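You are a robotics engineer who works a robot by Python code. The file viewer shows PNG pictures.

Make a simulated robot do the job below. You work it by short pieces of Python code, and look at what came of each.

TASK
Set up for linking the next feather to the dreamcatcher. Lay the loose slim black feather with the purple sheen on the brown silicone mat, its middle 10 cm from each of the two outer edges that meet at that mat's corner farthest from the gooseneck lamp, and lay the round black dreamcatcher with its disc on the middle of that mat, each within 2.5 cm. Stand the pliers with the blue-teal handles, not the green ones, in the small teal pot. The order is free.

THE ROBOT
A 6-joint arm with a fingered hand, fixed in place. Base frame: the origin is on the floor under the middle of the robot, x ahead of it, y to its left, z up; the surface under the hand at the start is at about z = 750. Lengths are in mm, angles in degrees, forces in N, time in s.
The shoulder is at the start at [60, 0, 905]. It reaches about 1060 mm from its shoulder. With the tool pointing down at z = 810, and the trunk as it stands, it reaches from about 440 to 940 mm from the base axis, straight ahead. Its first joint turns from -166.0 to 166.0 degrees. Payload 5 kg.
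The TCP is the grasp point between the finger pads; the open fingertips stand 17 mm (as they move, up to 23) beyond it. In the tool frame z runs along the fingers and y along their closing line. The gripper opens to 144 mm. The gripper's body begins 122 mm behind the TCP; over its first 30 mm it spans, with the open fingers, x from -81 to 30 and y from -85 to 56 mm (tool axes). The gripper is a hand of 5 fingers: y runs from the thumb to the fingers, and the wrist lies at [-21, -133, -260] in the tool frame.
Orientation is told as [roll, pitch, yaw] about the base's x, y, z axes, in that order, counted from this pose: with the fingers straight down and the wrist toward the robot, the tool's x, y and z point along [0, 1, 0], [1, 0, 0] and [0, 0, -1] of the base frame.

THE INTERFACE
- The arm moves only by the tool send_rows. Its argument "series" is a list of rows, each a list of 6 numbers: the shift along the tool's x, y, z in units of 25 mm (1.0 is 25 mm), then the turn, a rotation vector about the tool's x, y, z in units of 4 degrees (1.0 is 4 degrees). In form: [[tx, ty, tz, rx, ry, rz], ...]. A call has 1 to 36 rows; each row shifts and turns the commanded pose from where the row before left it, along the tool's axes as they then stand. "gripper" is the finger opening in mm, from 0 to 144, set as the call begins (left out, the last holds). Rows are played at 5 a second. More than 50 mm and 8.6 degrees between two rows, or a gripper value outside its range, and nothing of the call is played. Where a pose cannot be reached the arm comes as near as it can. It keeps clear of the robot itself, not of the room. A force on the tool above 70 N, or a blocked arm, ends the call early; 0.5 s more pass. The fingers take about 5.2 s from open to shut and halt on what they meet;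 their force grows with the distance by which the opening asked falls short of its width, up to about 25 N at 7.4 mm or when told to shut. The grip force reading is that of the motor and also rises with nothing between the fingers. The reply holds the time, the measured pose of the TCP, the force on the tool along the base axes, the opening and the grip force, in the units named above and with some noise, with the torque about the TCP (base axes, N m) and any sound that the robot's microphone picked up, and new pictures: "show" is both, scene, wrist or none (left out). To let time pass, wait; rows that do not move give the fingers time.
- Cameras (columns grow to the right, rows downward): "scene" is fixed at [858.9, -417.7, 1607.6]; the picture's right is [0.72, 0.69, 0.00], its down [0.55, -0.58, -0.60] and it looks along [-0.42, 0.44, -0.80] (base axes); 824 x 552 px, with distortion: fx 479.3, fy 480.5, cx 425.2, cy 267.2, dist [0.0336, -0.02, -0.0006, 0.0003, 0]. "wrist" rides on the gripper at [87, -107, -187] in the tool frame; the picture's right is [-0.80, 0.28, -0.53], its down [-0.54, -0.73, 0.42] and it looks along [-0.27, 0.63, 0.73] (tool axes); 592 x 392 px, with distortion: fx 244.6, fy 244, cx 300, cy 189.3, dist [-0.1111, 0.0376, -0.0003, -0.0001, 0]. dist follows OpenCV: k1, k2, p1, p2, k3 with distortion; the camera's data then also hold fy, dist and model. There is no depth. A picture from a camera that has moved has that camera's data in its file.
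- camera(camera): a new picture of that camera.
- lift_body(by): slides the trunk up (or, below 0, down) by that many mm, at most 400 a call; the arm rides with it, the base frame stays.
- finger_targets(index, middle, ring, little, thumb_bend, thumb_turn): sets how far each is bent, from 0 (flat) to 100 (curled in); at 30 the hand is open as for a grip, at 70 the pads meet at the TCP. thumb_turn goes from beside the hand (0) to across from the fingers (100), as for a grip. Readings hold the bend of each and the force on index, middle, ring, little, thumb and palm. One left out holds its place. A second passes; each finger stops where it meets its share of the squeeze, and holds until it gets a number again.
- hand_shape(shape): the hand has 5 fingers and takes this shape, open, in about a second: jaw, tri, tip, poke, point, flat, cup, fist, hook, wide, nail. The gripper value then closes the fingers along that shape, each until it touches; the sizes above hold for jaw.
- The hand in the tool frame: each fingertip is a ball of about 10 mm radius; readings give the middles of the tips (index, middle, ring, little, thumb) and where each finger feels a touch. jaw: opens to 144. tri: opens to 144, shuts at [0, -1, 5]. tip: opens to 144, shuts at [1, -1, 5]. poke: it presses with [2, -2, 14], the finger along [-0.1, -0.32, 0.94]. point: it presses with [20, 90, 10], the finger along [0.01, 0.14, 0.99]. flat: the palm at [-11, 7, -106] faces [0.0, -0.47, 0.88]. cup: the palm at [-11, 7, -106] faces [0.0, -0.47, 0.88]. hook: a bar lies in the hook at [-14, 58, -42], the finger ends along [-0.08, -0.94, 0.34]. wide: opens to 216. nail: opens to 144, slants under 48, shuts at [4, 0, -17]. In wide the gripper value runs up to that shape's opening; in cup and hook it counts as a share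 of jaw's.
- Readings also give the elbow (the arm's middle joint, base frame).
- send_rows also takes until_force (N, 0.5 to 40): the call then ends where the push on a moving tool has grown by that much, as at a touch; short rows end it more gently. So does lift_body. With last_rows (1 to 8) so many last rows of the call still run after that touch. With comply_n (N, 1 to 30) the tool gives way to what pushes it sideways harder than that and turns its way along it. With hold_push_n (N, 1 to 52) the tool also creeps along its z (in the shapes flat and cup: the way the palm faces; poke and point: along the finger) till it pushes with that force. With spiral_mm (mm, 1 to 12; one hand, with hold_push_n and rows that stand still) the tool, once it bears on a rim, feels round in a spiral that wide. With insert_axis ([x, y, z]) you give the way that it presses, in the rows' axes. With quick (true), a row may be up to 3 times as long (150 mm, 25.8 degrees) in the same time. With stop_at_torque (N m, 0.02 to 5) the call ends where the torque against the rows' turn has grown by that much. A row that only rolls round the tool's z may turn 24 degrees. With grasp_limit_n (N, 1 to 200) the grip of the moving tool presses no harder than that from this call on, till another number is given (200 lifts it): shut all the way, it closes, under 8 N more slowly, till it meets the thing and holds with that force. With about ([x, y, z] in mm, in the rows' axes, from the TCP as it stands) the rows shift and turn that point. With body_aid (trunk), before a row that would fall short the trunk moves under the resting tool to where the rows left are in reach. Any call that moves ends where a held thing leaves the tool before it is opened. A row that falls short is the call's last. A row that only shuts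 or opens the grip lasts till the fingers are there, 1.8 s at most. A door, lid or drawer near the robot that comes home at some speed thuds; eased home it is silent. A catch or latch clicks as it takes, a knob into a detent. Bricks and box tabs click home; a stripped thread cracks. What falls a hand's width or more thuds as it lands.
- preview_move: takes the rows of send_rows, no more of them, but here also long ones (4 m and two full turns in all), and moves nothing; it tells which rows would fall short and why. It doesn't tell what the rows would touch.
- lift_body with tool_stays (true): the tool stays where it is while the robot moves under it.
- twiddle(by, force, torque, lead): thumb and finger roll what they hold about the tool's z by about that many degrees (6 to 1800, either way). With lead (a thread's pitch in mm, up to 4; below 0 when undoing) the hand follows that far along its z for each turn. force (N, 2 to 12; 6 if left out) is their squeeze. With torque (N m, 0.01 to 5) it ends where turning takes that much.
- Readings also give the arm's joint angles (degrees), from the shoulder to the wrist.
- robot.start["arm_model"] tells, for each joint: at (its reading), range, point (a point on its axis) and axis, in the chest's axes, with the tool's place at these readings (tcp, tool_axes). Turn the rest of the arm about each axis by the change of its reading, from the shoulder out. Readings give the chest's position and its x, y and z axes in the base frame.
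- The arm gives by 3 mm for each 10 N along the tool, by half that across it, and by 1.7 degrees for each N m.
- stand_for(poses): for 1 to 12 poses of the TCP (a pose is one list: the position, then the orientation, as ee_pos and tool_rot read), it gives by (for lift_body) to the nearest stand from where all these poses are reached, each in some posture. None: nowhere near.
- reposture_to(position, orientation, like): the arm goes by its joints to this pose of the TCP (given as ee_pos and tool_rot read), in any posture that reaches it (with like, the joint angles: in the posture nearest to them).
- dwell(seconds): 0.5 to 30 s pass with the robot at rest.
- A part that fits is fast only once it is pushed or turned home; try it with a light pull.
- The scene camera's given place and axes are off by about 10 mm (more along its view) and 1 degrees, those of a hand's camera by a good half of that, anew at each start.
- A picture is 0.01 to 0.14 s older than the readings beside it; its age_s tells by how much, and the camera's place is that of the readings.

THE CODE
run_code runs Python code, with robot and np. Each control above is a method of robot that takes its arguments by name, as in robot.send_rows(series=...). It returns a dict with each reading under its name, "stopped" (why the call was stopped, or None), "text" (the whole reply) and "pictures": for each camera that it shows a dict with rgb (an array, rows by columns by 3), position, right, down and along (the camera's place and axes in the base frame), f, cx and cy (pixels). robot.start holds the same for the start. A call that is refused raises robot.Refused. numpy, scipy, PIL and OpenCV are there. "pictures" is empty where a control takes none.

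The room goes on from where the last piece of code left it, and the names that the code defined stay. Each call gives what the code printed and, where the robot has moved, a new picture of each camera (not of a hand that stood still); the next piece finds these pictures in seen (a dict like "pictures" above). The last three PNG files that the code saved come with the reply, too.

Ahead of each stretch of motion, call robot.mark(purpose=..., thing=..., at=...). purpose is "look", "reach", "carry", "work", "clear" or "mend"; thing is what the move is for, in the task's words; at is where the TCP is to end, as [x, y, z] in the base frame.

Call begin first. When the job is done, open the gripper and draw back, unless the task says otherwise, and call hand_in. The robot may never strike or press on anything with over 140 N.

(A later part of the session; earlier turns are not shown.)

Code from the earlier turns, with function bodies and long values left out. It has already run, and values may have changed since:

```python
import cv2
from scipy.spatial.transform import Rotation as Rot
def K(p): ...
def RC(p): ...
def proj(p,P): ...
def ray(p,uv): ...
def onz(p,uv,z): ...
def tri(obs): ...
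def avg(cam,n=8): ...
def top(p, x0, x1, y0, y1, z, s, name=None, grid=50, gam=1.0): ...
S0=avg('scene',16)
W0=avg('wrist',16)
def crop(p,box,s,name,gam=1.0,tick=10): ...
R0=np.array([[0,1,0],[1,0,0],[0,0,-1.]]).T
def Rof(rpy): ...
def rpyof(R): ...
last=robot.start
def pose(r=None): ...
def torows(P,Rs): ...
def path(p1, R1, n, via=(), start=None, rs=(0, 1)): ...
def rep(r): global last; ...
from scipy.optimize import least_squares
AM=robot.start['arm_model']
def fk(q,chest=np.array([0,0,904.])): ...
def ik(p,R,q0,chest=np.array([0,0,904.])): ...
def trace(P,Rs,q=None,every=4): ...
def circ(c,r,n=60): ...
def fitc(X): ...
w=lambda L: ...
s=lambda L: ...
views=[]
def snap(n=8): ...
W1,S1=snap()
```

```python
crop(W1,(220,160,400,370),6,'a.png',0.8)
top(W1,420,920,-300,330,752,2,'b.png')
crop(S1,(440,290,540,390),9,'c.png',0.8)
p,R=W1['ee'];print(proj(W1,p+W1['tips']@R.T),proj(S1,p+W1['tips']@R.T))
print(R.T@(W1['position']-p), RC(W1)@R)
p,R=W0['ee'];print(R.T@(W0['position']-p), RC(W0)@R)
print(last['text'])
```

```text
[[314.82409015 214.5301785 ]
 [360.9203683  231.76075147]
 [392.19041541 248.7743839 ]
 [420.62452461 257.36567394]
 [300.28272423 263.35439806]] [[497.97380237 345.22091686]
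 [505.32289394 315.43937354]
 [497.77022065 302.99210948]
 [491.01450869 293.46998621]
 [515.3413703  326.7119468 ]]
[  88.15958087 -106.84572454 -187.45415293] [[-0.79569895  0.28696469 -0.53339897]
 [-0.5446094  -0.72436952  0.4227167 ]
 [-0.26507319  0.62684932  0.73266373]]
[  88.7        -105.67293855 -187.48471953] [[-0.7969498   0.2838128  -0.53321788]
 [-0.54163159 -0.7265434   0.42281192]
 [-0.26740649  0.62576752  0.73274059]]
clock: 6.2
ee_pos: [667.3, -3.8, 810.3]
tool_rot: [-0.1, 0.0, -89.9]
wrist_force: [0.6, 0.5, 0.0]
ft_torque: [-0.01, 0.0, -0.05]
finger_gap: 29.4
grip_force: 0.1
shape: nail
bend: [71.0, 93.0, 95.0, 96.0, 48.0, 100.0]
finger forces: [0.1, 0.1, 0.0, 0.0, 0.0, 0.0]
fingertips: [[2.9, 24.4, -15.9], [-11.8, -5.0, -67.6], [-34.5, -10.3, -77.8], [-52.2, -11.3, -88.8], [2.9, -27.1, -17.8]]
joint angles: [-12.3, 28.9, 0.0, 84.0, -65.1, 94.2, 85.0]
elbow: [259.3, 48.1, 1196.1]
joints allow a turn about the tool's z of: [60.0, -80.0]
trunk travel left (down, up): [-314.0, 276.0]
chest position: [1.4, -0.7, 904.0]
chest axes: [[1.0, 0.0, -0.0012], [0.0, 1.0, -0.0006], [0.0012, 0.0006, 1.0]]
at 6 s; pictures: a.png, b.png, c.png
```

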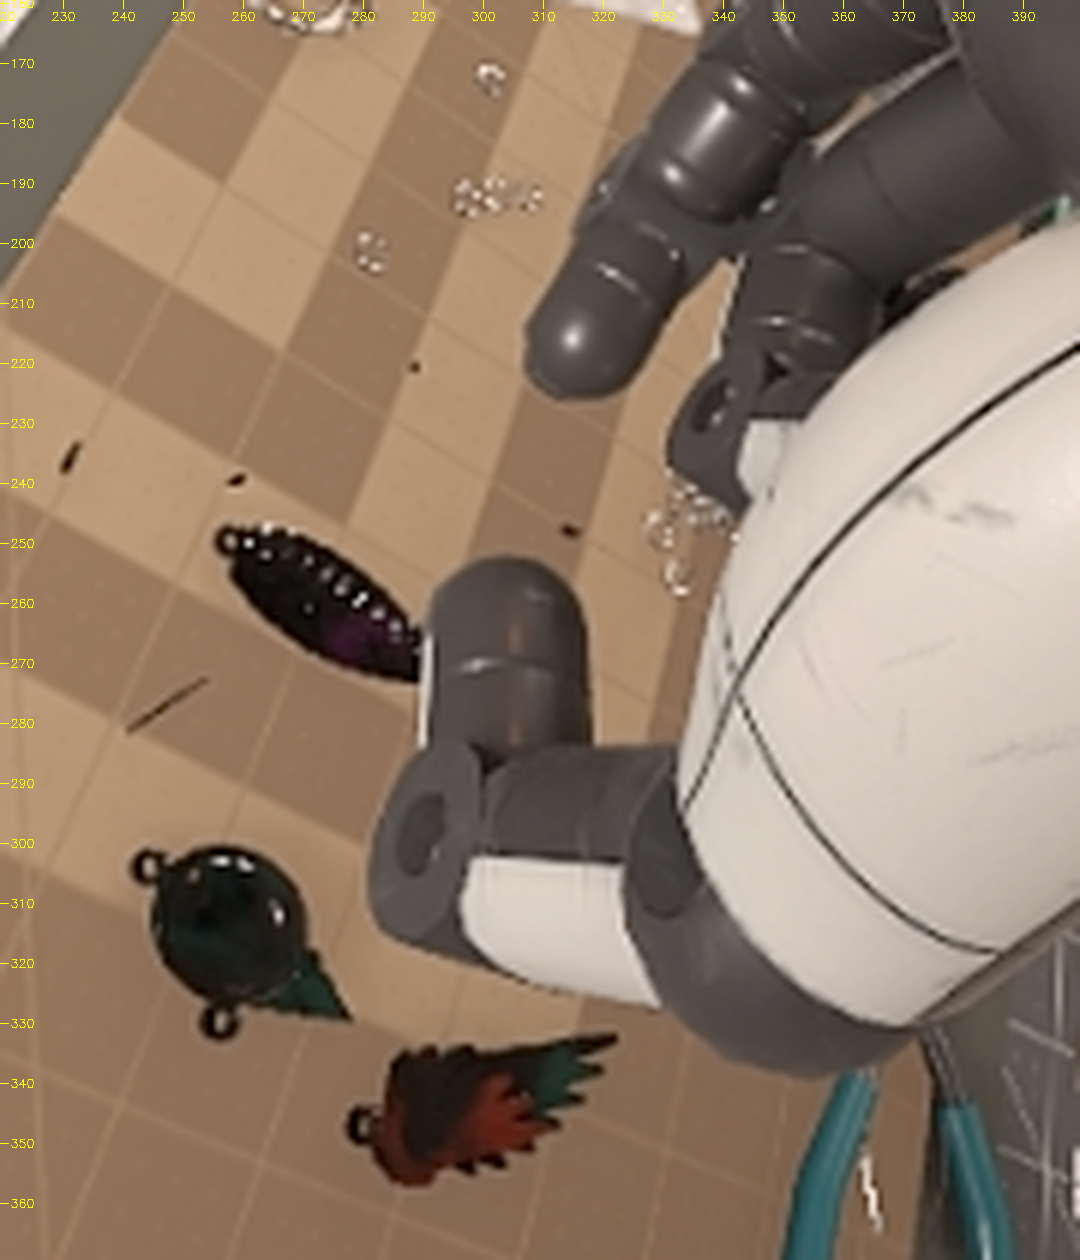

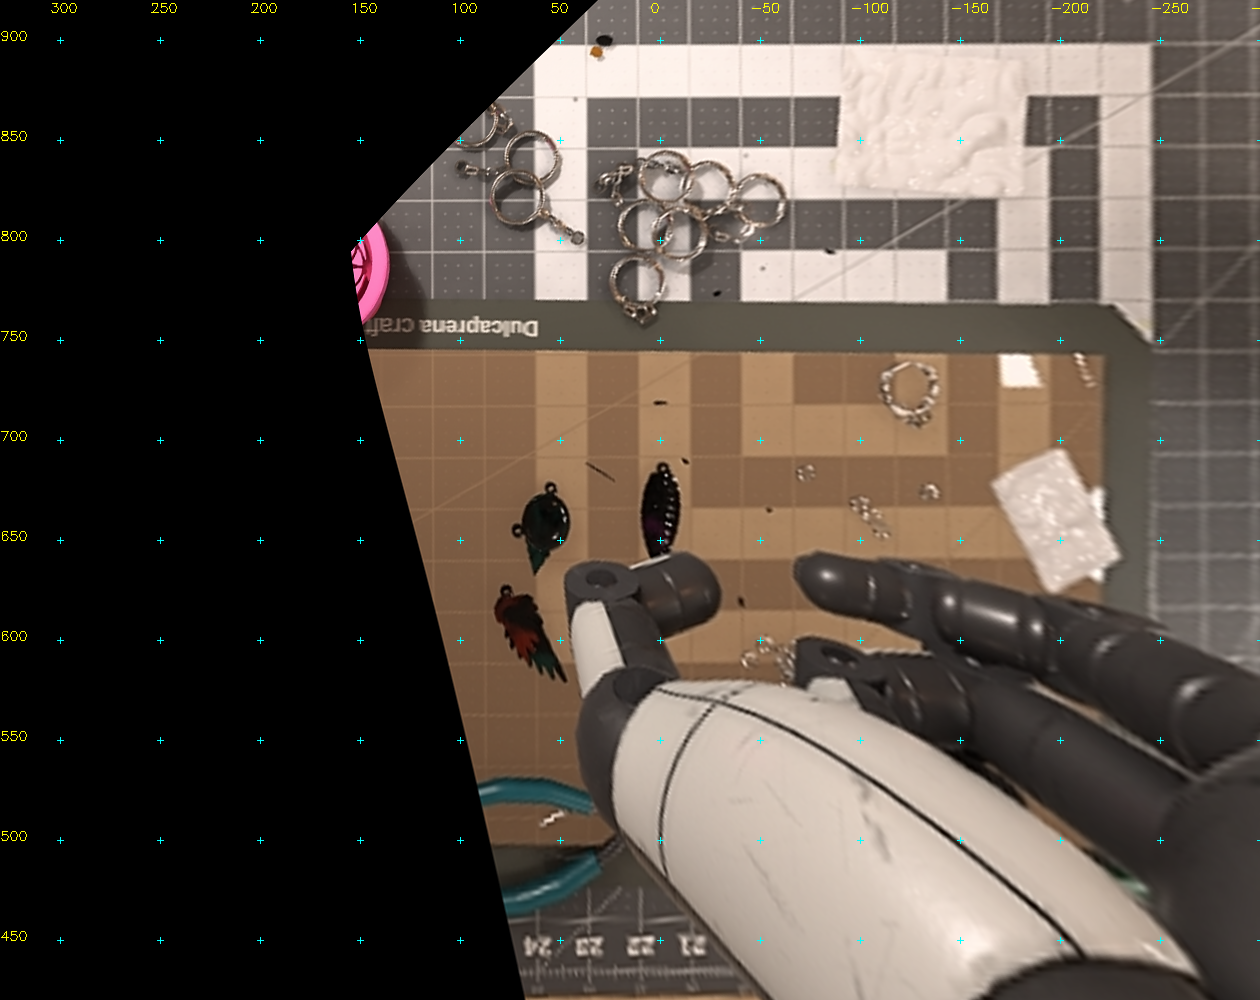

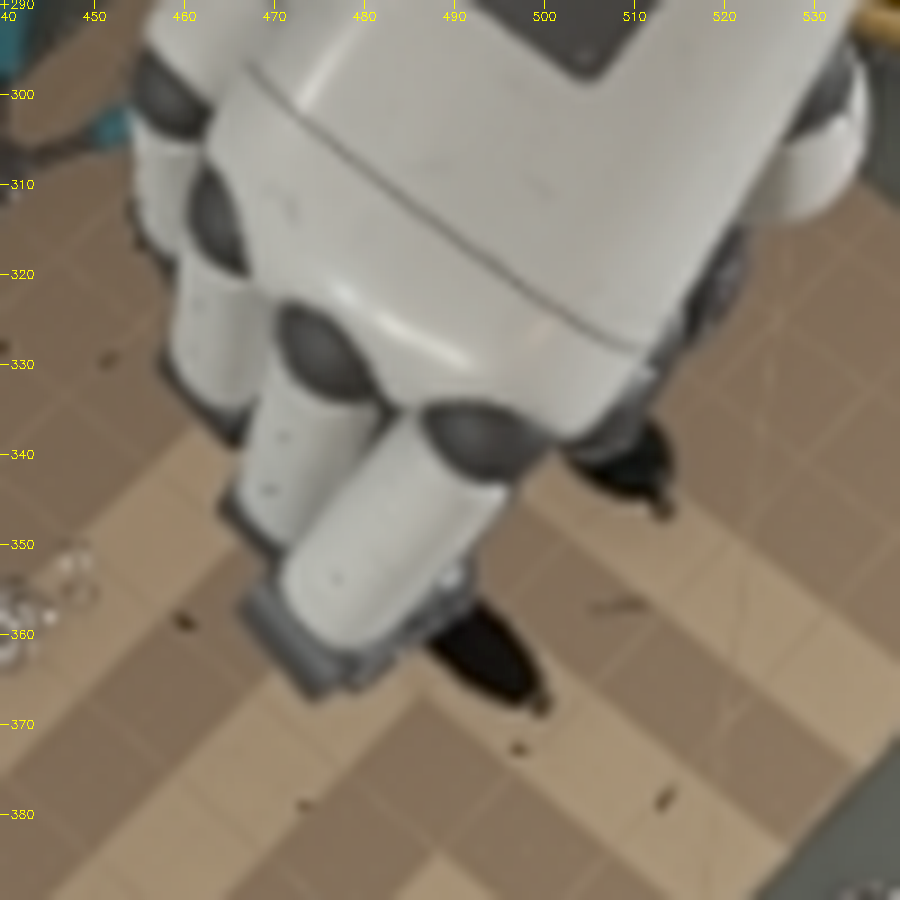

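```python
def corr(p,v):
    q=dict(p);R=RC(p);q['position']=p['position']+R.T@v[:3]
    R2=Rot.from_rotvec(np.radians(v[3:6])).as_matrix()@R
    q['right'],q['down'],q['along']=R2;return q
def patch(p,c,h,z=752,s=4):
    g=cv2.cvtColor(top(p,c[0]-h,c[0]+h+1e-6,c[1]-h,c[1]+h+1e-6,z,s,grid=0),cv2.COLOR_RGB2GRAY).astype(np.float32)
    return cv2.GaussianBlur(g,(0,0),4)
def match(pa,c,pb,off,h=11,m=7,z=752):
    T=patch(pa,c,h,z);c2=np.array(c)+off;I=patch(pb,c2,h+m,z)
    r=cv2.matchTemplate(I,T,cv2.TM_CCOEFF_NORMED);_,sc,_,(j,i)=cv2.minMaxLoc(r)
    return c2+np.array([m-i/4,m-j/4]),sc
F=[(692,-67),(666,-41),(588,62),(717,-92),(692,-169),(794,-41),(794,-143),(897,62),(897,-247),(872,36),(872,-220),(743,-222),(619,-40),(719,0),(745,62),(745,36),(745,-41),(745,-67),(770,62),(770,-41),(770,-143),(820,-169),(684,30),(745,-15)]
obs=[]
for c in F:
    o=[(1,'w',proj(W1,[*c,752])[0])];pr=[]
    for vi,kind,p,off in ((0,'w',W0,(5,-3)),(0,'s',S0,(-2,-26))):
        c2,sc=match(W1,c,p,np.array(off));pr.append((np.round(c2-c,1).tolist(),round(sc,2)))
        if sc>0.9:o.append((vi,kind,proj(p,[*c2,752])[0]))
    print(c,pr)
    if len(o)>1:obs.append((c,o))
F0=[(505,152),(750,150),(618,32),(554,23),(549,-22),(452,82),(452,6),(452,-70),(452,159),(452,235),(452,-121),(542,236),(592,262),(567,211),(644,-18),(800,262),(850,236),(900,160)]
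for c in F0:
    c2,sc=match(W0,c,S0,np.array((-7,-23)));print(c,np.round(c2-c,1),round(sc,2))
    if sc>0.85:obs.append((c,[(0,'w',proj(W0,[*c,752])[0]),(0,'s',proj(S0,[*c2,752])[0])]))
```

```text
(692, -67) [([3.0, -2.2], 0.96), ([-2.2, -21.5], 0.96)]
(666, -41) [([3.2, -1.8], 0.99), ([-2.0, -25.8], 0.99)]
(588, 62) [([6.5, -3.5], 0.97), ([-0.8, -26.0], 0.97)]
(717, -92) [([2.2, -3.0], 1.0), ([-2.5, -27.5], 1.0)]
(692, -169) [([6.5, -2.0], 0.98), ([-1.8, -26.8], 0.99)]
(794, -41) [([1.5, -2.8], 0.92), ([-1.8, -27.5], 0.92)]
(794, -143) [([1.8, -2.8], 0.99), ([-2.2, -27.8], 1.0)]
(897, 62) [([2.8, -3.2], 0.89), ([-0.2, -28.8], 0.88)]
(897, -247) [([8.5, -0.8], 0.51), ([-9.0, -19.0], 0.6)]
(872, 36) [([1.8, -4.5], 0.99), ([-1.5, -29.5], 1.0)]
(872, -220) [([12.0, 0.8], 0.25), ([-2.8, -28.2], 1.0)]
(743, -222) [([3.2, -1.5], 0.95), ([-3.2, -26.0], 0.96)]
(619, -40) [([4.0, -2.8], 0.9), ([-2.2, -25.0], 0.91)]
(719, 0) [([3.8, -4.2], 0.9), ([-1.5, -27.8], 0.86)]
(745, 62) [([3.8, -4.8], 0.96), ([-1.2, -28.5], 0.97)]
(745, 36) [([3.8, -4.0], 0.99), ([-1.2, -28.5], 1.0)]
(745, -41) [([3.0, -3.2], 0.99), ([-2.0, -27.5], 1.0)]
(745, -67) [([3.0, -3.2], 0.99), ([-2.2, -27.5], 1.0)]
(770, 62) [([4.0, -4.2], 0.98), ([-1.0, -29.0], 0.99)]
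(770, -41) [([2.8, -3.2], 0.99), ([-2.2, -27.8], 1.0)]
(770, -143) [([2.2, -2.8], 0.99), ([-2.8, -27.8], 1.0)]
(820, -169) [([-0.8, -1.5], 0.87), ([-3.0, -27.5], 0.99)]
(684, 30) [([5.0, -3.8], 0.98), ([-1.8, -28.0], 0.97)]
(745, -15) [([3.0, -3.5], 0.99), ([-1.8, -27.8], 0.99)]
(505, 152) [ -6.5 -22.5] 0.98
(750, 150) [ -7.  -26.5] 0.82
(618, 32) [ -5.2 -23.5] 1.0
(554, 23) [ -7.  -22.5] 0.96
(549, -22) [ -7.5 -21.8] 0.96
(452, 82) [ -6.8 -22.2] 0.95
(452, 6) [ -7.5 -22.2] 0.95
(452, -70) [ -8.2 -22.5] 0.97
(452, 159) [ -5.5 -22.8] 0.95
(452, 235) [ -5.  -23.5] 0.93
(452, -121) [ -9.  -22.5] 0.96
(542, 236) [ -4.2 -24. ] 0.95
(592, 262) [ -4. -25.] 0.94
(567, 211) [ -4.2 -24. ] 0.94
(644, -18) [ -5.8 -23.2] 0.99
(800, 262) [ -3.2 -26.5] 0.94
(850, 236) [ -3.2 -26.8] 0.93
(900, 160) [ -3.2 -26.8] 0.89
at 6 s; pictures: none, as the robot has not moved
```

```python
tipobs=[(1,0,(315.7,217.0)),(1,4,(303.3,264.7))]
def bundle(zprior=(752,5)):
    nv=len(views)
    def cams(x):
        W=[corr(corr(views[i][0],x[:6]),x[13+6*i:19+6*i]) for i in range(nv)]
        return W,corr(S0,x[6:12])
    def f(x):
        W,S=cams(x);z=x[12];P=x[13+6*nv:].reshape(-1,2);r=[]
        for (c,o),p in zip(obs,P):
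            for vi,k,uv in o:r+=list((proj(W[vi] if k=='w' else S,[*p,z])[0]-uv)/0.3)
        for vi,k,uv in tipobs:
            p,R=views[vi][0]['ee'];r+=list((proj(corr(views[vi][0],x[:6]),p+R@views[vi][0]['tips'][k])[0]-uv)/1.2)
        r+=list(x[:3]/5)+list(x[3:6]/.6)+list(x[6:9]/10)+list(x[9:12]/1)+[(z-zprior[0])/zprior[1]]
        for i in range(nv):r+=list(x[13+6*i:16+6*i]/.6)+list(x[16+6*i:19+6*i]/.1)
        return np.array(r)
    x0=np.r_[np.zeros(12),752,np.zeros(6*nv),np.array([c for c,o in obs],float).ravel()]
    s=least_squares(f,x0,loss='soft_l1',f_scale=1.5)
    sd=np.sqrt(np.diag(np.linalg.inv(s.jac.T@s.jac)))
    print(np.round(s.x[:13+6*nv],2),np.round(sd[:13],2),np.median(abs(s.fun)),sd[-2:]);return s.x
XB=bundle();CW=XB[:6];CS=XB[6:12];ZT=XB[12]
P=XB[25:].reshape(-1,2)
for (c,o),p in list(zip(obs,P))[:12]:print(c,np.round(p,1))
top(corr(W1,CW),610,720,-60,90,ZT+2,8,'a.png',grid=10,gam=.7)
top(corr(S0,CS),420,820,-290,340,ZT,2.2,'b.png',grid=50,gam=.7)
top(corr(W0,CW),420,820,-290,340,ZT,2.2,'c.png',grid=50,gam=.9)
```

```text
[-1.780e+00 -1.420e+00 -9.800e-01 -1.700e-01  2.000e-02 -5.000e-02
  1.124e+01 -5.480e+00  1.668e+01 -3.400e-01 -6.500e-01  8.900e-01
  7.554e+02  1.000e-02 -1.000e-01 -1.600e-01 -5.000e-02 -1.000e-02
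  9.000e-02 -8.000e-02 -4.000e-02  2.200e-01  3.000e-02  2.000e-02
 -9.000e-02] [1.06 1.38 2.49 0.21 0.18 0.28 3.85 3.37 4.46 0.16 0.26 0.28 1.73] 0.23995959372257403 [2.24763214 2.41986196]
(692, -67) [695.8 -64.6]
(666, -41) [670.2 -39.3]
(588, 62) [593.8  62.2]
(717, -92) [720.4 -90.6]
(692, -169) [ 696.6 -166.5]
(794, -41) [796.7 -39.8]
(794, -143) [ 796.8 -141.2]
(872, 36) [873.9  36.2]
(872, -220) [ 874.1 -217.7]
(743, -222) [ 746.3 -218.5]
(619, -40) [623.8 -38.4]
(745, 62) [748.3  61.9]
at 6 s; pictures: a.png, b.png, c.png
```

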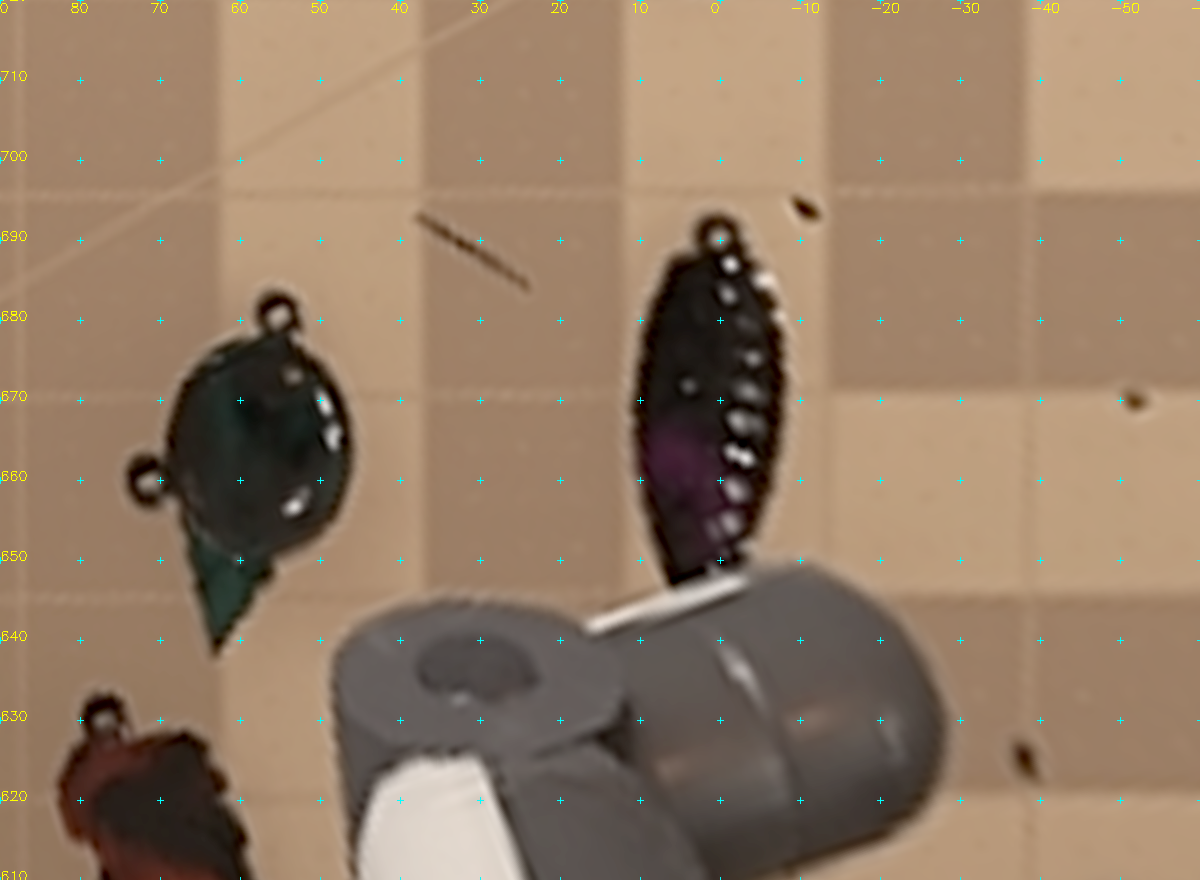

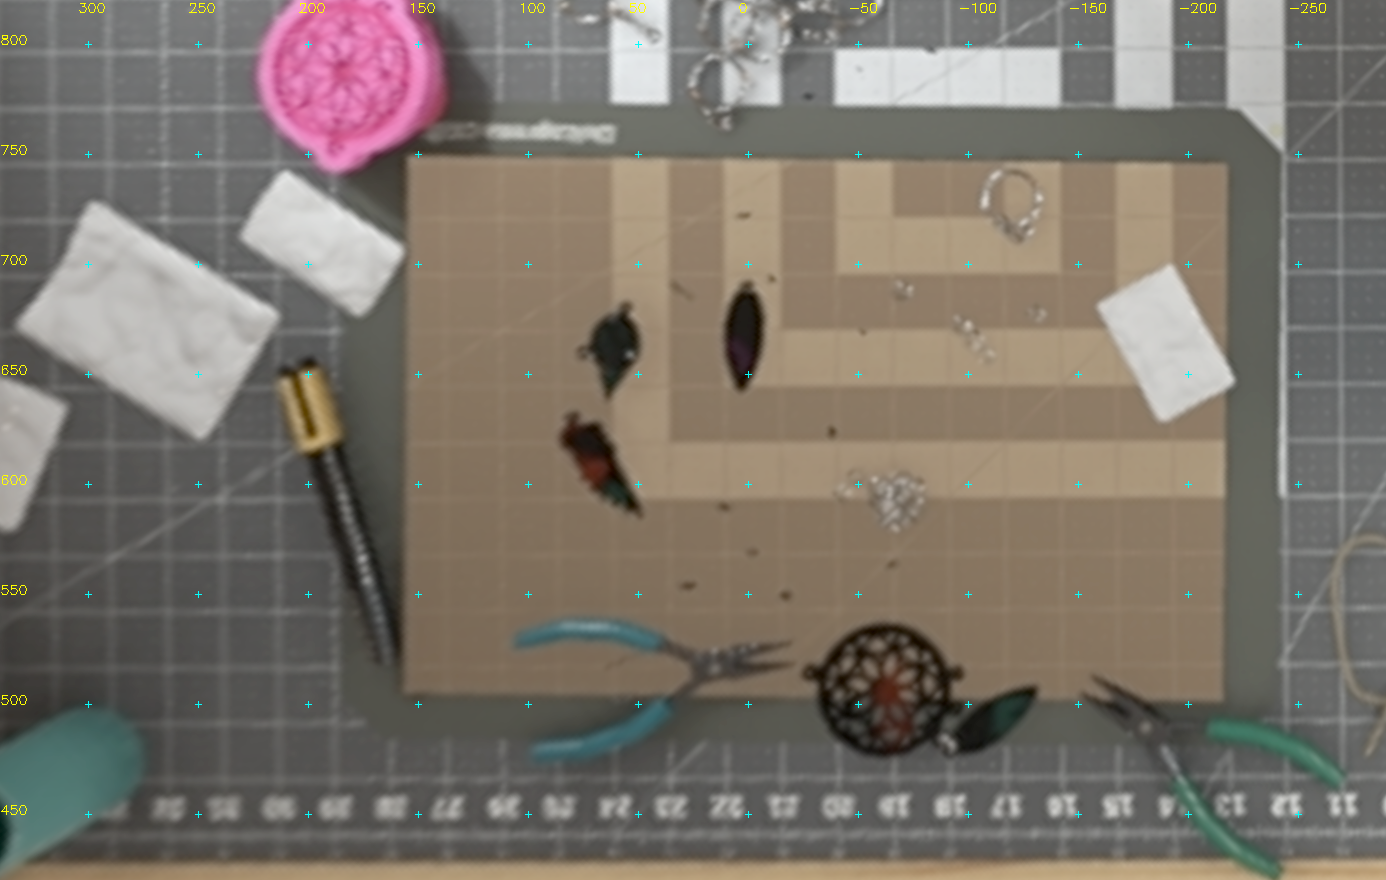

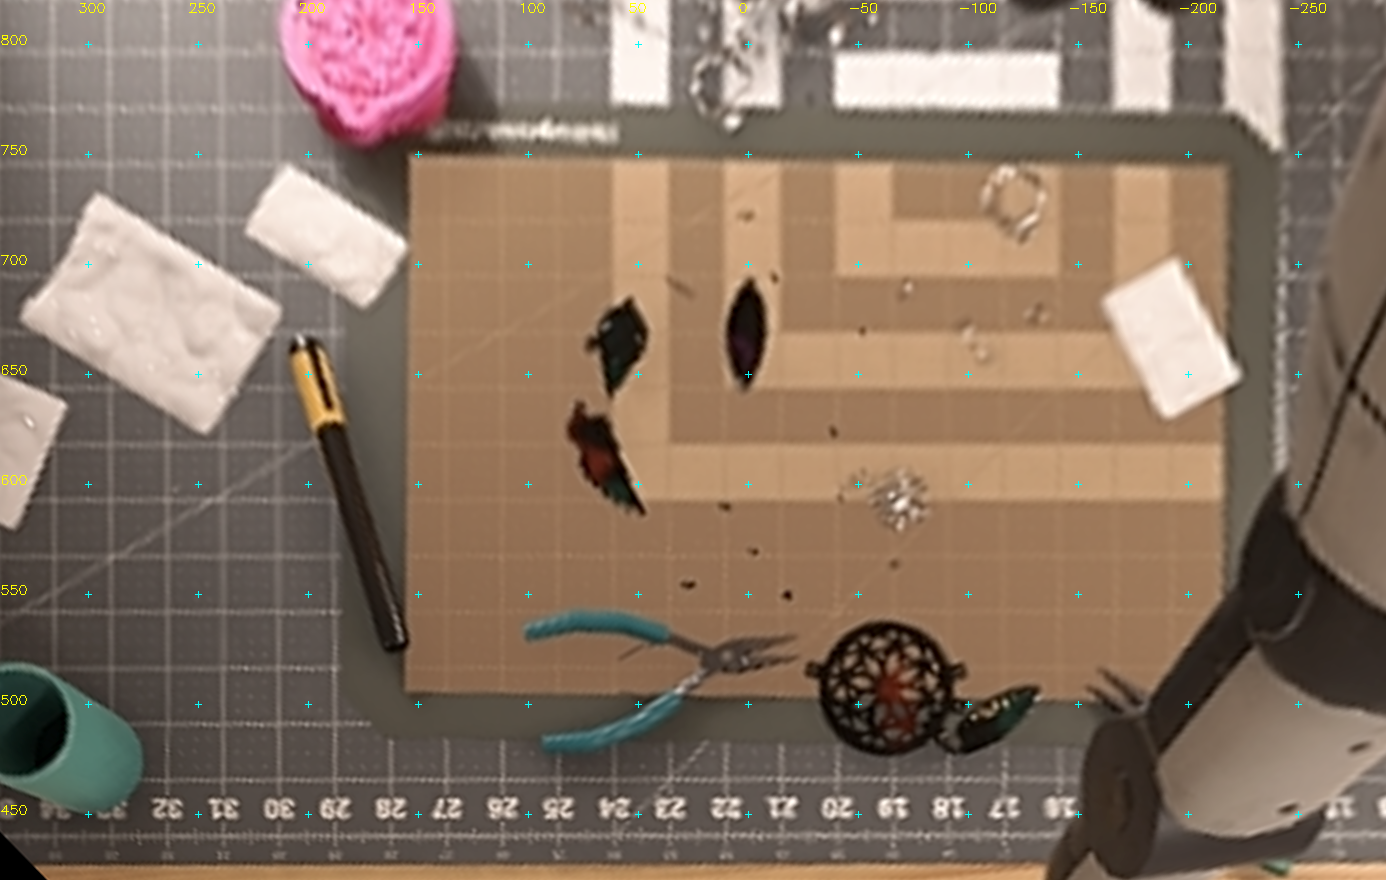

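```python
robot.mark(purpose='reach',thing='loose slim black feather with the purple sheen',at=[665,0.5,749])
rep(robot.send_rows(series=torows(*path([665,0.5,756],Rof([0,0,-92]),7))))
W2,S2=snap()
top(corr(W2,CW),610,720,-60,90,ZT+2,8,'a.png',grid=10,gam=.7)
crop(W2,(250,180,370,320),8,'b.png',0.8)
```

```text
{'stopped': None, 'clock': 7.9, 'ee_pos': [665.4, -0.3, 755.0], 'tool_rot': [-0.2, 0.1, -91.8], 'wrist_force': [0.2, -0.3, 0.9], 'finger_gap': 29.4, 'grip_force': 0.0, 'bend': [71.0, 93.0, 95.0, 96.0, 48.0, 100.0], 'finger forces': [0.0, 0.0, 0.0, 0.0, 0.0, 0.0], 'joint angles': [-12.8, 32.6, 0.0, 86.3, -63.3, 89.6, 92.3]}
tips tool [[2.9, 24.4, -15.9], [-11.8, -5.0, -67.6], [-34.5, -10.3, -77.8], [-52.2, -11.3, -88.8], [2.9, -27.1, -17.8]]
tips base [[667.6, -24.8, 770.8], [654.0, 4.9, 822.6], [631.5, 10.9, 832.9], [613.9, 12.5, 844.0], [669.2, 26.7, 772.8]]
at 8 s; pictures: scene, wrist, a.png, b.png
```

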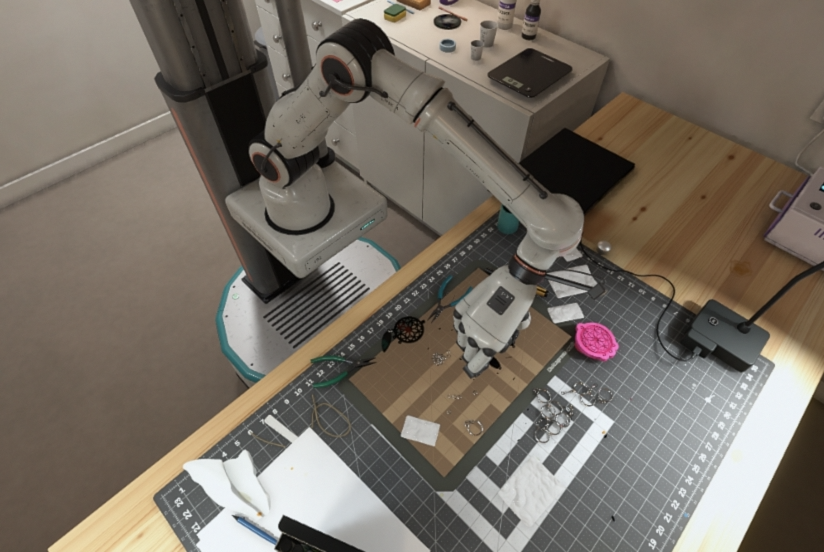

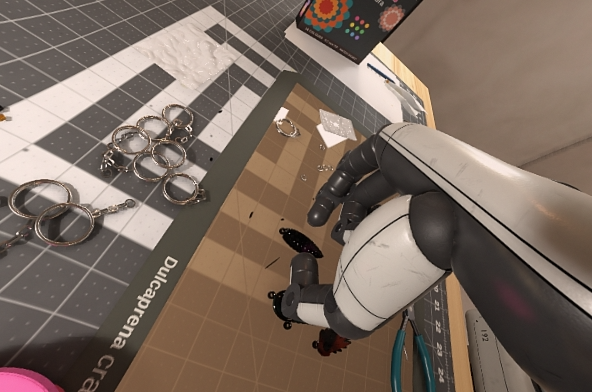

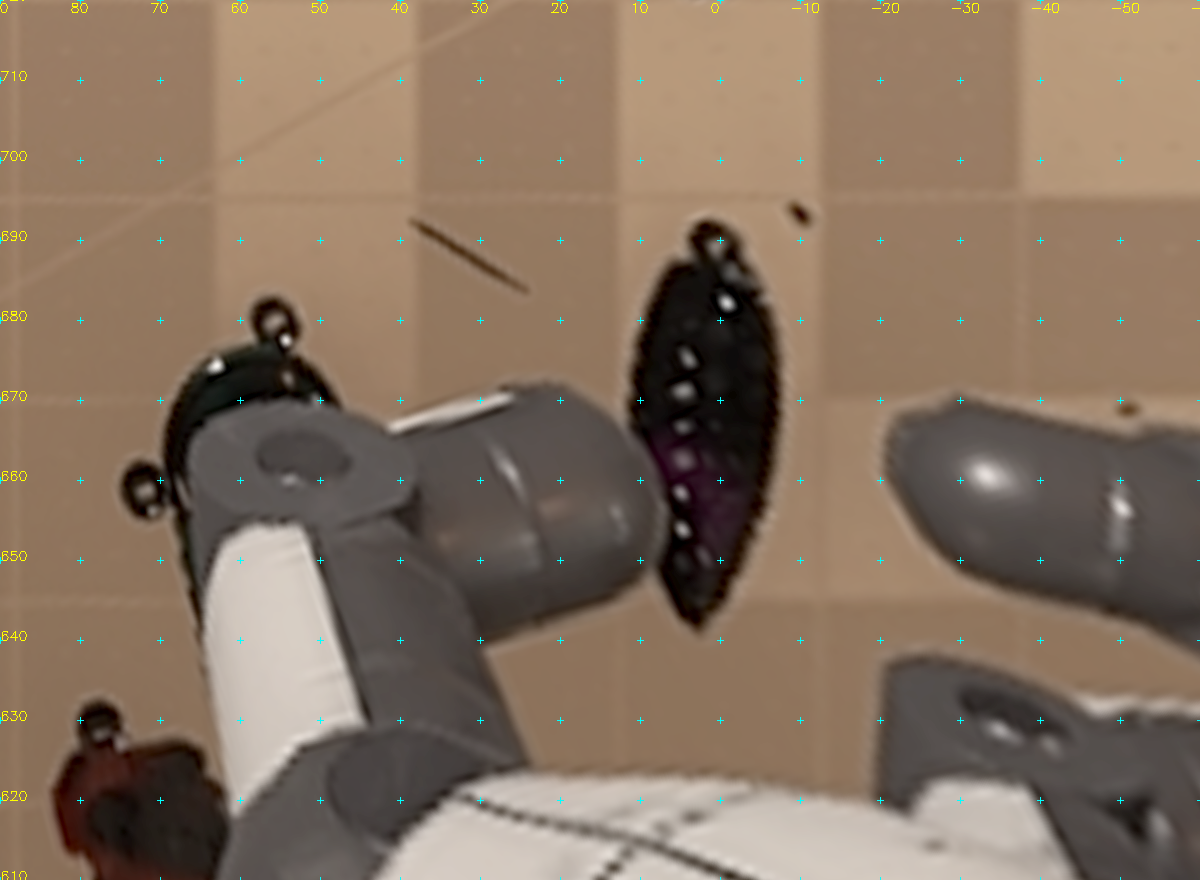

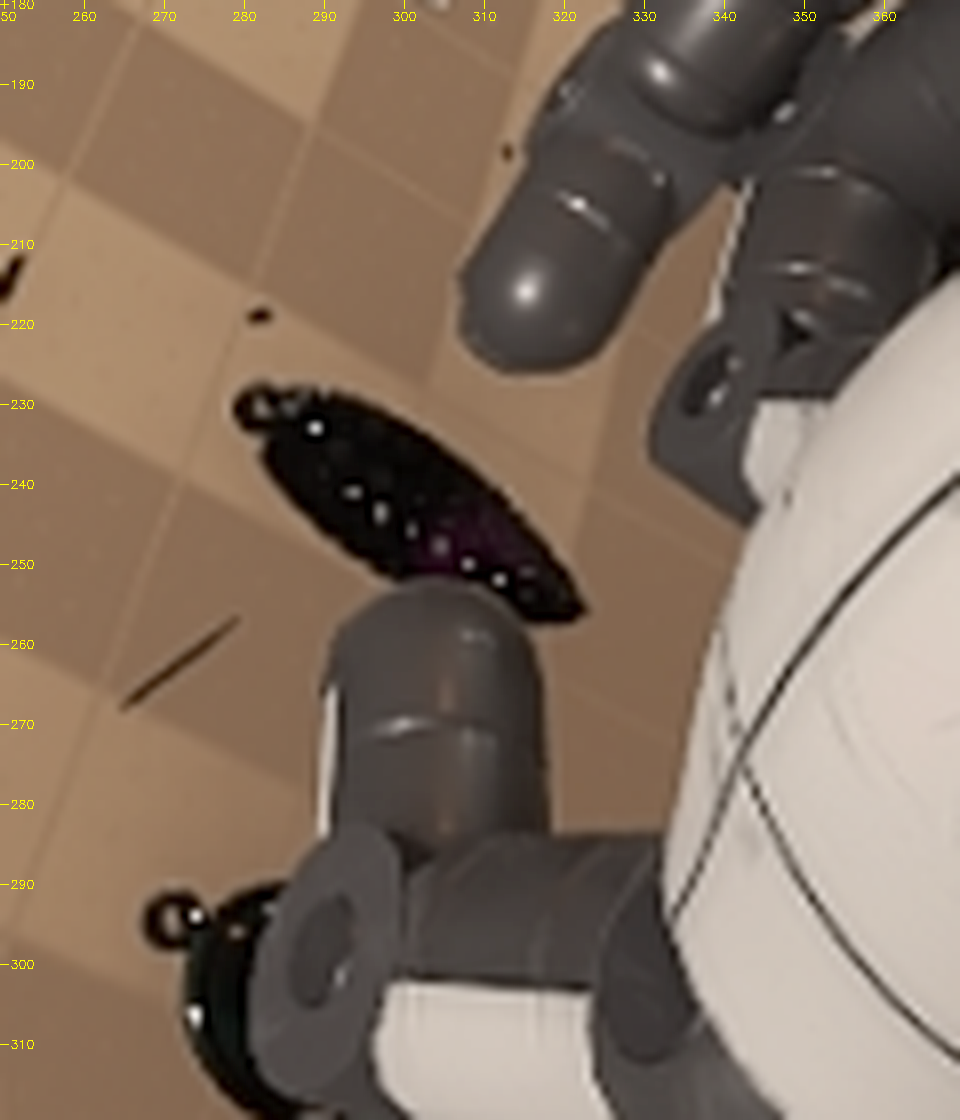

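```python
Z=[0,0,0,0,0,0]
r=rep(robot.send_rows(series=[[0,0,0.06,0,0,0]]*8,until_force=3))
print(r['text'])
if r['stopped']:
    r=rep(robot.send_rows(series=[Z]*8,gripper=0,grasp_limit_n=5,hold_push_n=3));print(r['text'])
w=avg('wrist');crop(w,(250,180,370,320),8,'b.png',0.8)
```

```text
{'stopped': "stopped in row 8: the force on the tool changed by as much as was asked; the commanded pose now lies on the row's line, as far along as the tool got", 'clock': 10.0, 'ee_pos': [663.3, 0.9, 749.4], 'tool_rot': [-0.2, 0.1, -91.8], 'wrist_force': [0.0, 0.5, 0.1], 'finger_gap': 29.6, 'grip_force': 0.0, 'bend': [71.0, 93.0, 95.0, 96.0, 48.0, 100.0], 'finger forces': [0.8, 0.1, 0.0, 0.0, 0.0, 0.0], 'joint angles': [-12.8, 33.1, 0.0, 86.6, -63.1, 88.9, 93.1]}
tips tool [[2.9, 24.4, -15.9], [-11.8, -5.0, -67.6], [-34.5, -10.3, -77.8], [-52.2, -11.3, -88.8], [2.9, -27.1, -17.8]]
tips base [[665.5, -23.6, 765.2], [651.9, 6.1, 817.0], [629.4, 12.1, 827.3], [611.8, 13.7, 838.4], [667.1, 27.9, 767.2]]
clock: 10.0
ee_pos: [663.3, 0.9, 749.4]
tool_rot: [-0.2, 0.1, -91.8]
wrist_force: [0.0, 0.5, 0.1]
ft_torque: [-0.03, -0.02, 0.0]
finger_gap: 29.6
grip_force: 0.0
shape: nail
bend: [71.0, 93.0, 95.0, 96.0, 48.0, 100.0]
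finger forces: [0.8, 0.1, 0.0, 0.0, 0.0, 0.0]
fingertips: [[2.9, 24.4, -15.9], [-11.8, -5.0, -67.6], [-34.5, -10.3, -77.8], [-52.2, -11.3, -88.8], [2.9, -27.1, -17.8]]
touch: [[8.3, 19.7, -5.3], -, -, -, -]
joint angles: [-12.8, 33.1, 0.0, 86.6, -63.1, 88.9, 93.1]
elbow: [281.7, 49.8, 1182.0]
joints allow a turn about the tool's z of: [130.0, -80.0]
trunk travel left (down, up): [-314.0, 276.0]
chest position: [1.5, -0.7, 904.0]
chest axes: [[1.0, 0.0, -0.0013], [0.0, 1.0, -0.0007], [0.0013, 0.0007, 1.0]]
stopped in row 8: the force on the tool changed by as much as was asked; the commanded pose now lies on the row's line, as far along as the tool got
{'stopped': None, 'clock': 12.8, 'ee_pos': [663.0, 0.8, 749.0], 'tool_rot': [-0.1, -0.1, -92.3], 'wrist_force': [0.0, 0.0, 2.5], 'finger_gap': 10.2, 'grip_force': 5.3, 'bend': [74.0, 100.0, 100.0, 100.0, 50.0, 100.0], 'finger forces': [7.1, 0.0, 0.0, 0.1, 5.5, 0.0], 'joint angles': [-12.8, 33.3, 0.0, 86.4, -63.2, 89.3, 93.4]}
tips tool [[5.8, 13.7, -16.5], [-11.4, -3.5, -80.8], [-34.4, -8.2, -91.2], [-52.3, -8.1, -98.9], [3.4, -18.0, -18.6]]
tips base [[668.3, -13.1, 765.5], [651.9, 4.9, 829.8], [629.1, 10.5, 840.2], [611.2, 11.2, 848.0], [667.2, 18.7, 767.6]]
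clock: 12.8
ee_pos: [663.0, 0.8, 749.0]
tool_rot: [-0.1, -0.1, -92.3]
wrist_force: [0.0, 0.0, 2.5]
mean force: [-0.44, -0.03, 2.23]
ft_torque: [-0.02, -0.04, 0.01]
finger_gap: 10.2
grip_force: 5.3
shape: nail
bend: [74.0, 100.0, 100.0, 100.0, 50.0, 100.0]
finger forces: [7.1, 0.0, 0.0, 0.1, 5.5, 0.0]
fingertips: [[5.8, 13.7, -16.5], [-11.4, -3.5, -80.8], [-34.4, -8.2, -91.2], [-52.3, -8.1, -98.9], [3.4, -18.0, -18.6]]
touch: [[2.5, 6.2, -7.2], -, -, -, [-2.7, -11.2, -7.5]]
joint angles: [-12.8, 33.3, 0.0, 86.4, -63.2, 89.3, 93.4]
elbow: [283.9, 51.5, 1179.3]
joints allow a turn about the tool's z of: [130.0, -80.0]
trunk travel left (down, up): [-314.0, 276.0]
chest position: [1.4, -0.7, 904.0]
chest axes: [[1.0, 0.0, -0.0012], [0.0, 1.0, -0.0007], [0.0012, 0.0007, 1.0]]
at 13 s; pictures: scene, wrist, b.png
```

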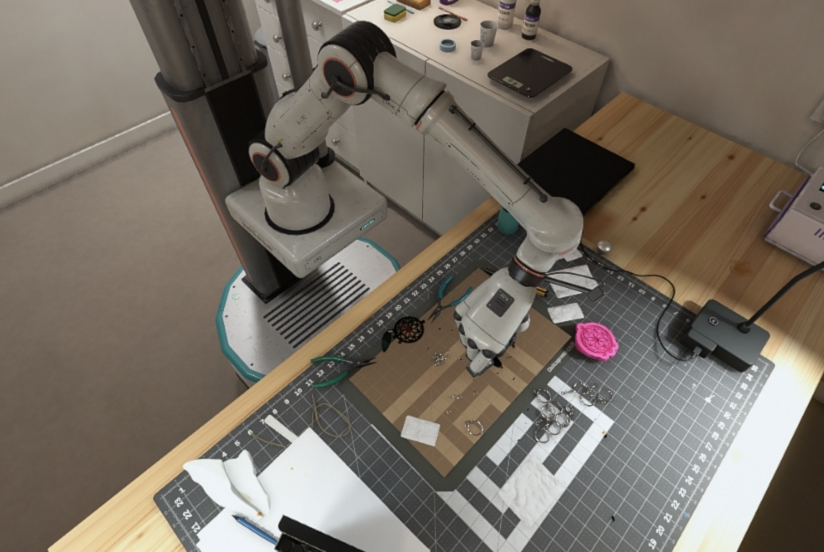

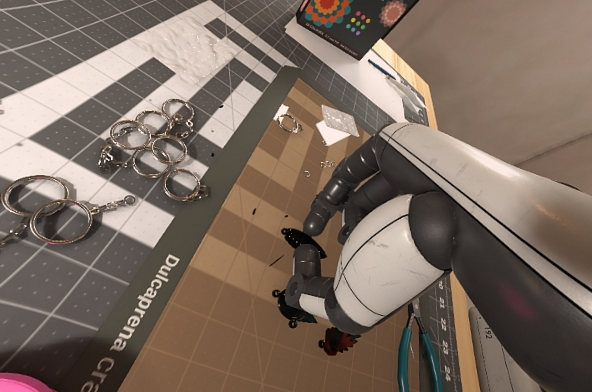

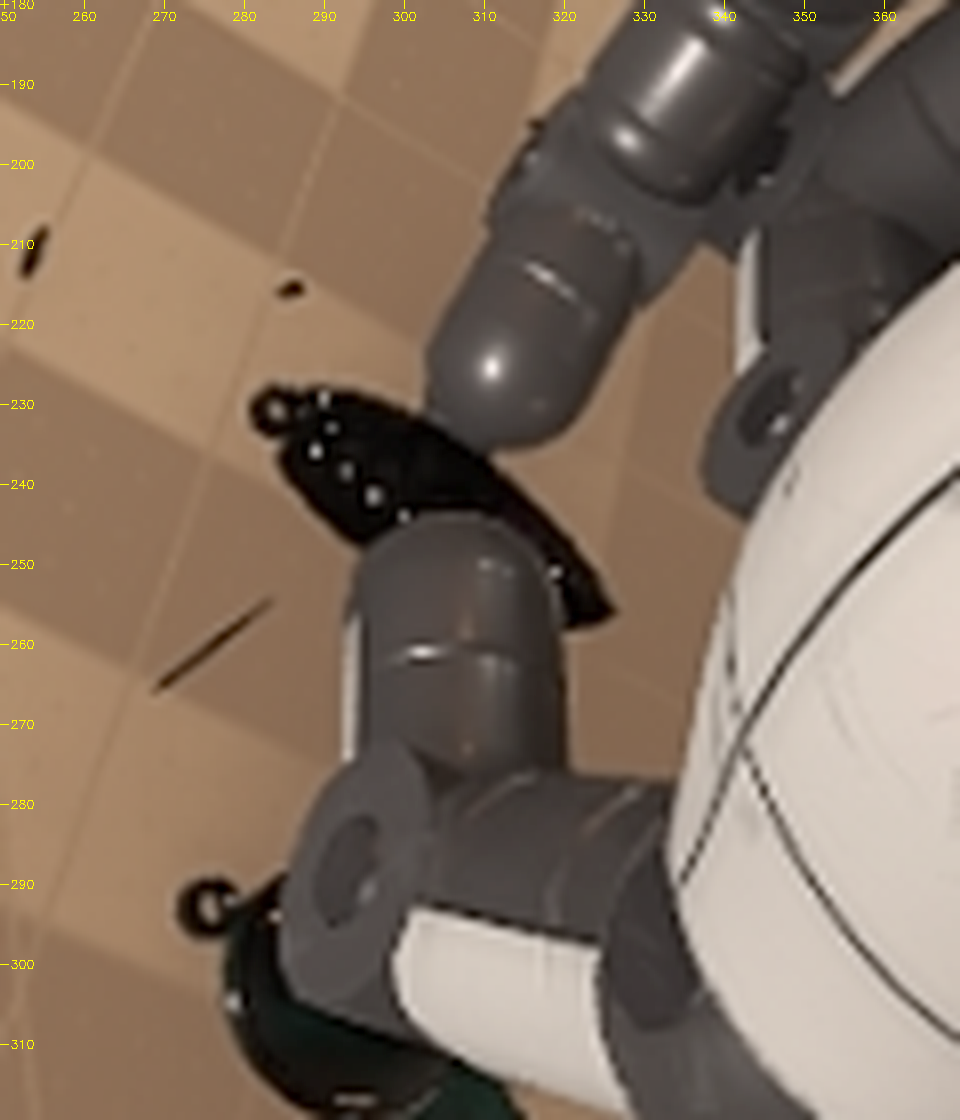

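```python
robot.mark(purpose='carry',thing='loose slim black feather with the purple sheen',at=[579,-145,750])
r=rep(robot.send_rows(series=[[0,0,-0.16,0,0,0]]+[[0,0,-0.32,0,0,0]]*3));print(r.get('touch'))
w=avg('wrist');crop(w,(250,180,370,320),8,'b.png',0.8)
```

```text
{'stopped': None, 'clock': 14.1, 'ee_pos': [665.2, -0.1, 776.5], 'tool_rot': [-0.2, 0.0, -92.3], 'wrist_force': [1.1, -0.9, 0.5], 'finger_gap': 9.9, 'grip_force': 5.4, 'bend': [74.0, 100.0, 100.0, 100.0, 50.0, 100.0], 'finger forces': [4.2, 0.0, 0.0, 0.1, 4.3, 0.0], 'joint angles': [-12.8, 31.5, 0.0, 85.1, -64.0, 92.5, 90.1]}
tips tool [[3.8, 11.9, -15.8], [-11.4, -3.5, -80.8], [-34.4, -8.2, -91.2], [-52.3, -8.1, -98.9], [3.4, -18.0, -18.6]]
tips base [[668.6, -12.1, 792.3], [654.2, 3.8, 857.3], [631.5, 9.5, 867.8], [613.6, 10.1, 875.6], [669.4, 17.7, 795.1]]
[[0.5, 6.2, -7.2], None, None, None, [-2.7, -11.1, -7.1]]
at 14 s; pictures: scene, wrist, b.png
```

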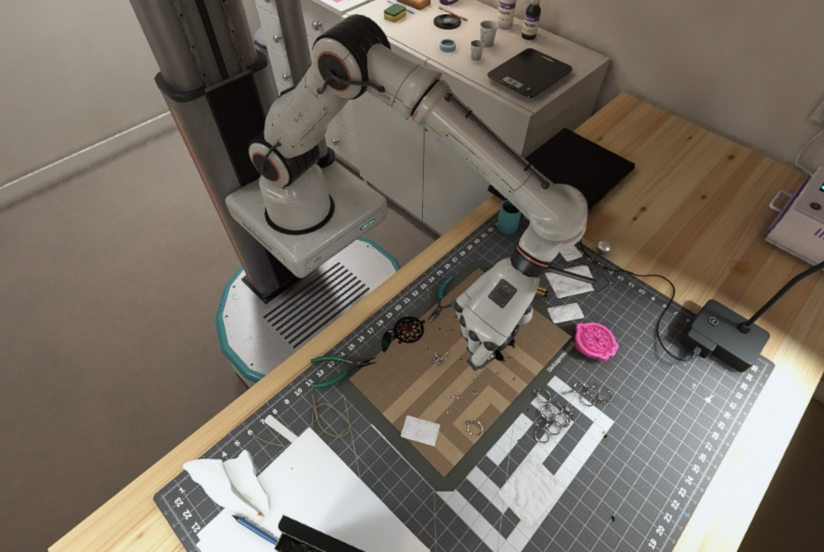

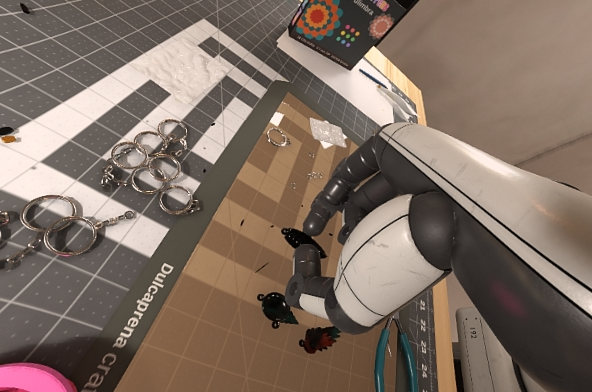

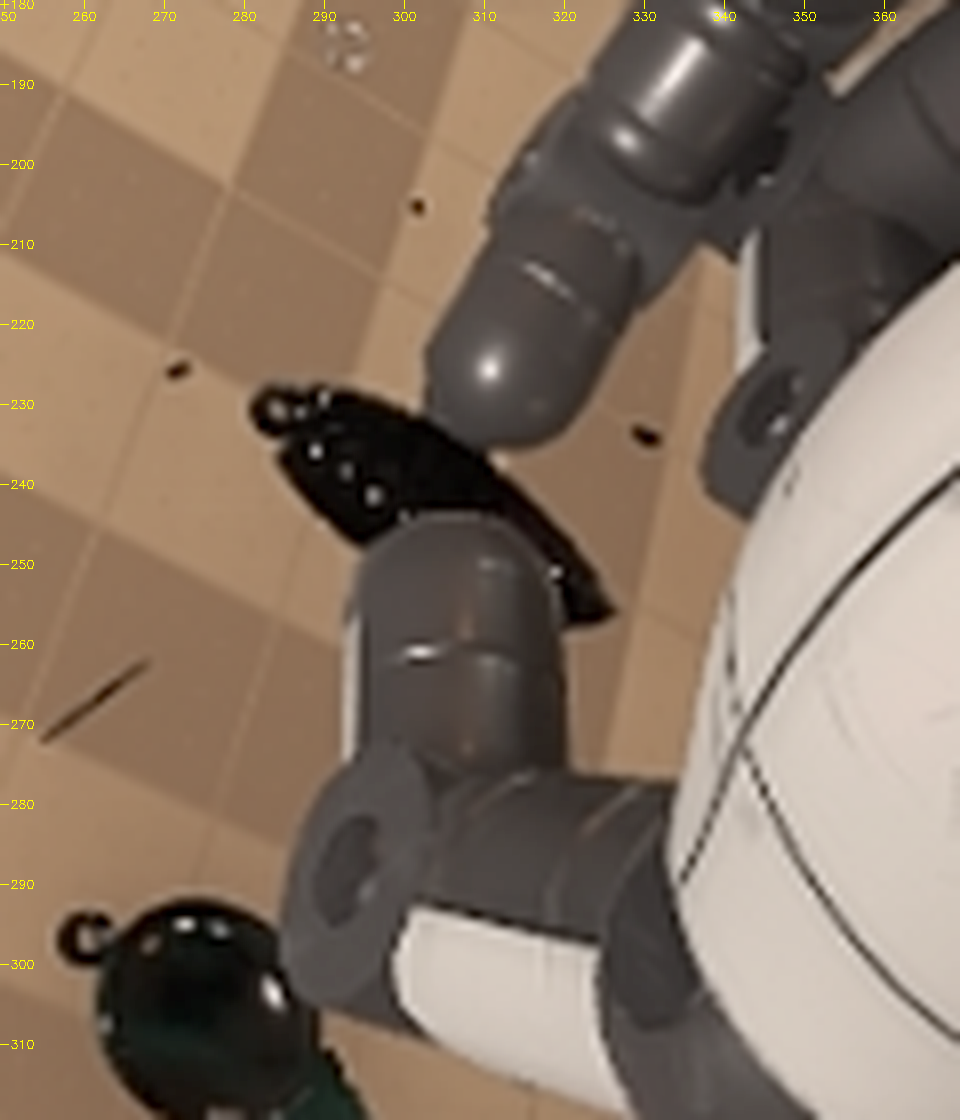

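```python
print('lamp',onz(corr(S0,CS),[(728,340)],ZT+20))
Rf=Rof([0,0,-68]);pf=np.array([581.5,-141.5,0])-Rf@np.array([3.5,-2.5,0]);pf[2]=754
p0,_=pose()
rows=torows(*path(pf,Rf,13,via=[p0+[-20,-35,12],pf+[0,0,45]],rs=(0,.85)))
print(robot.preview_move(series=rows)['text'])
rep(robot.send_rows(series=rows))
r=rep(robot.send_rows(series=[[0,0,0.06,0,0,0]]*5,until_force=2));print(r.get('touch'))
W3,S3=snap();crop(W3,(250,180,370,320),8,'b.png',0.8)
top(corr(W3,CW),420,820,-290,140,ZT,2.5,'a.png',grid=50,gam=.9)
```

```text
lamp [[973.23758346 348.90362705 775.40177815]]
every row is in reach
fingertips at the last pose, as now bent (base frame): [[587.0, -155.0, 767.0], [566.0, -145.0, 832.0], [543.0, -150.0, 842.0], [527.0, -157.0, 850.0], [574.0, -125.0, 769.0]]
{'stopped': 'stopped in row 11: the held thing left the tool; the commanded pose is now the measured one', 'clock': 16.6, 'ee_pos': [579.2, -140.9, 761.4], 'tool_rot': [0.0, 0.1, -67.9], 'wrist_force': [-0.5, 0.5, -0.2], 'finger_gap': 0.1, 'grip_force': 1.7, 'bend': [75.0, 93.0, 95.0, 96.0, 56.0, 100.0], 'finger forces': [0.1, 0.0, 0.1, 0.1, 0.0, 0.0], 'joint angles': [3.4, 10.5, 0.0, 117.7, -63.1, 53.2, 84.1]}
tips tool [[4.7, 8.0, -14.5], [-12.6, -5.4, -68.0], [-34.6, -10.1, -78.8], [-51.3, -11.8, -87.3], [3.1, -10.7, -17.9]]
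tips base [[586.6, -146.6, 775.9], [565.5, -140.7, 829.4], [543.4, -144.7, 840.2], [527.3, -149.4, 848.7], [578.1, -129.8, 779.3]]
{'stopped': None, 'clock': 18.1, 'ee_pos': [580.5, -141.1, 753.1], 'tool_rot': [0.0, 0.0, -68.0], 'wrist_force': [-0.5, -0.1, 0.2], 'finger_gap': 0.1, 'grip_force': 3.1, 'bend': [75.0, 97.0, 98.0, 100.0, 56.0, 100.0], 'finger forces': [0.0, 0.0, 0.0, 0.0, 0.0, 0.0], 'joint angles': [3.3, 11.2, 0.0, 118.0, -63.8, 52.5, 85.5]}
tips tool [[5.2, 6.7, -16.2], [-11.6, -4.9, -75.4], [-34.9, -9.1, -85.6], [-52.7, -10.2, -94.3], [3.1, -10.7, -17.9]]
tips base [[587.8, -145.4, 769.3], [567.9, -140.9, 828.5], [544.7, -145.7, 838.7], [527.8, -151.4, 847.4], [579.4, -130.0, 771.0]]
None
at 18 s; pictures: scene, wrist, b.png, a.png
```

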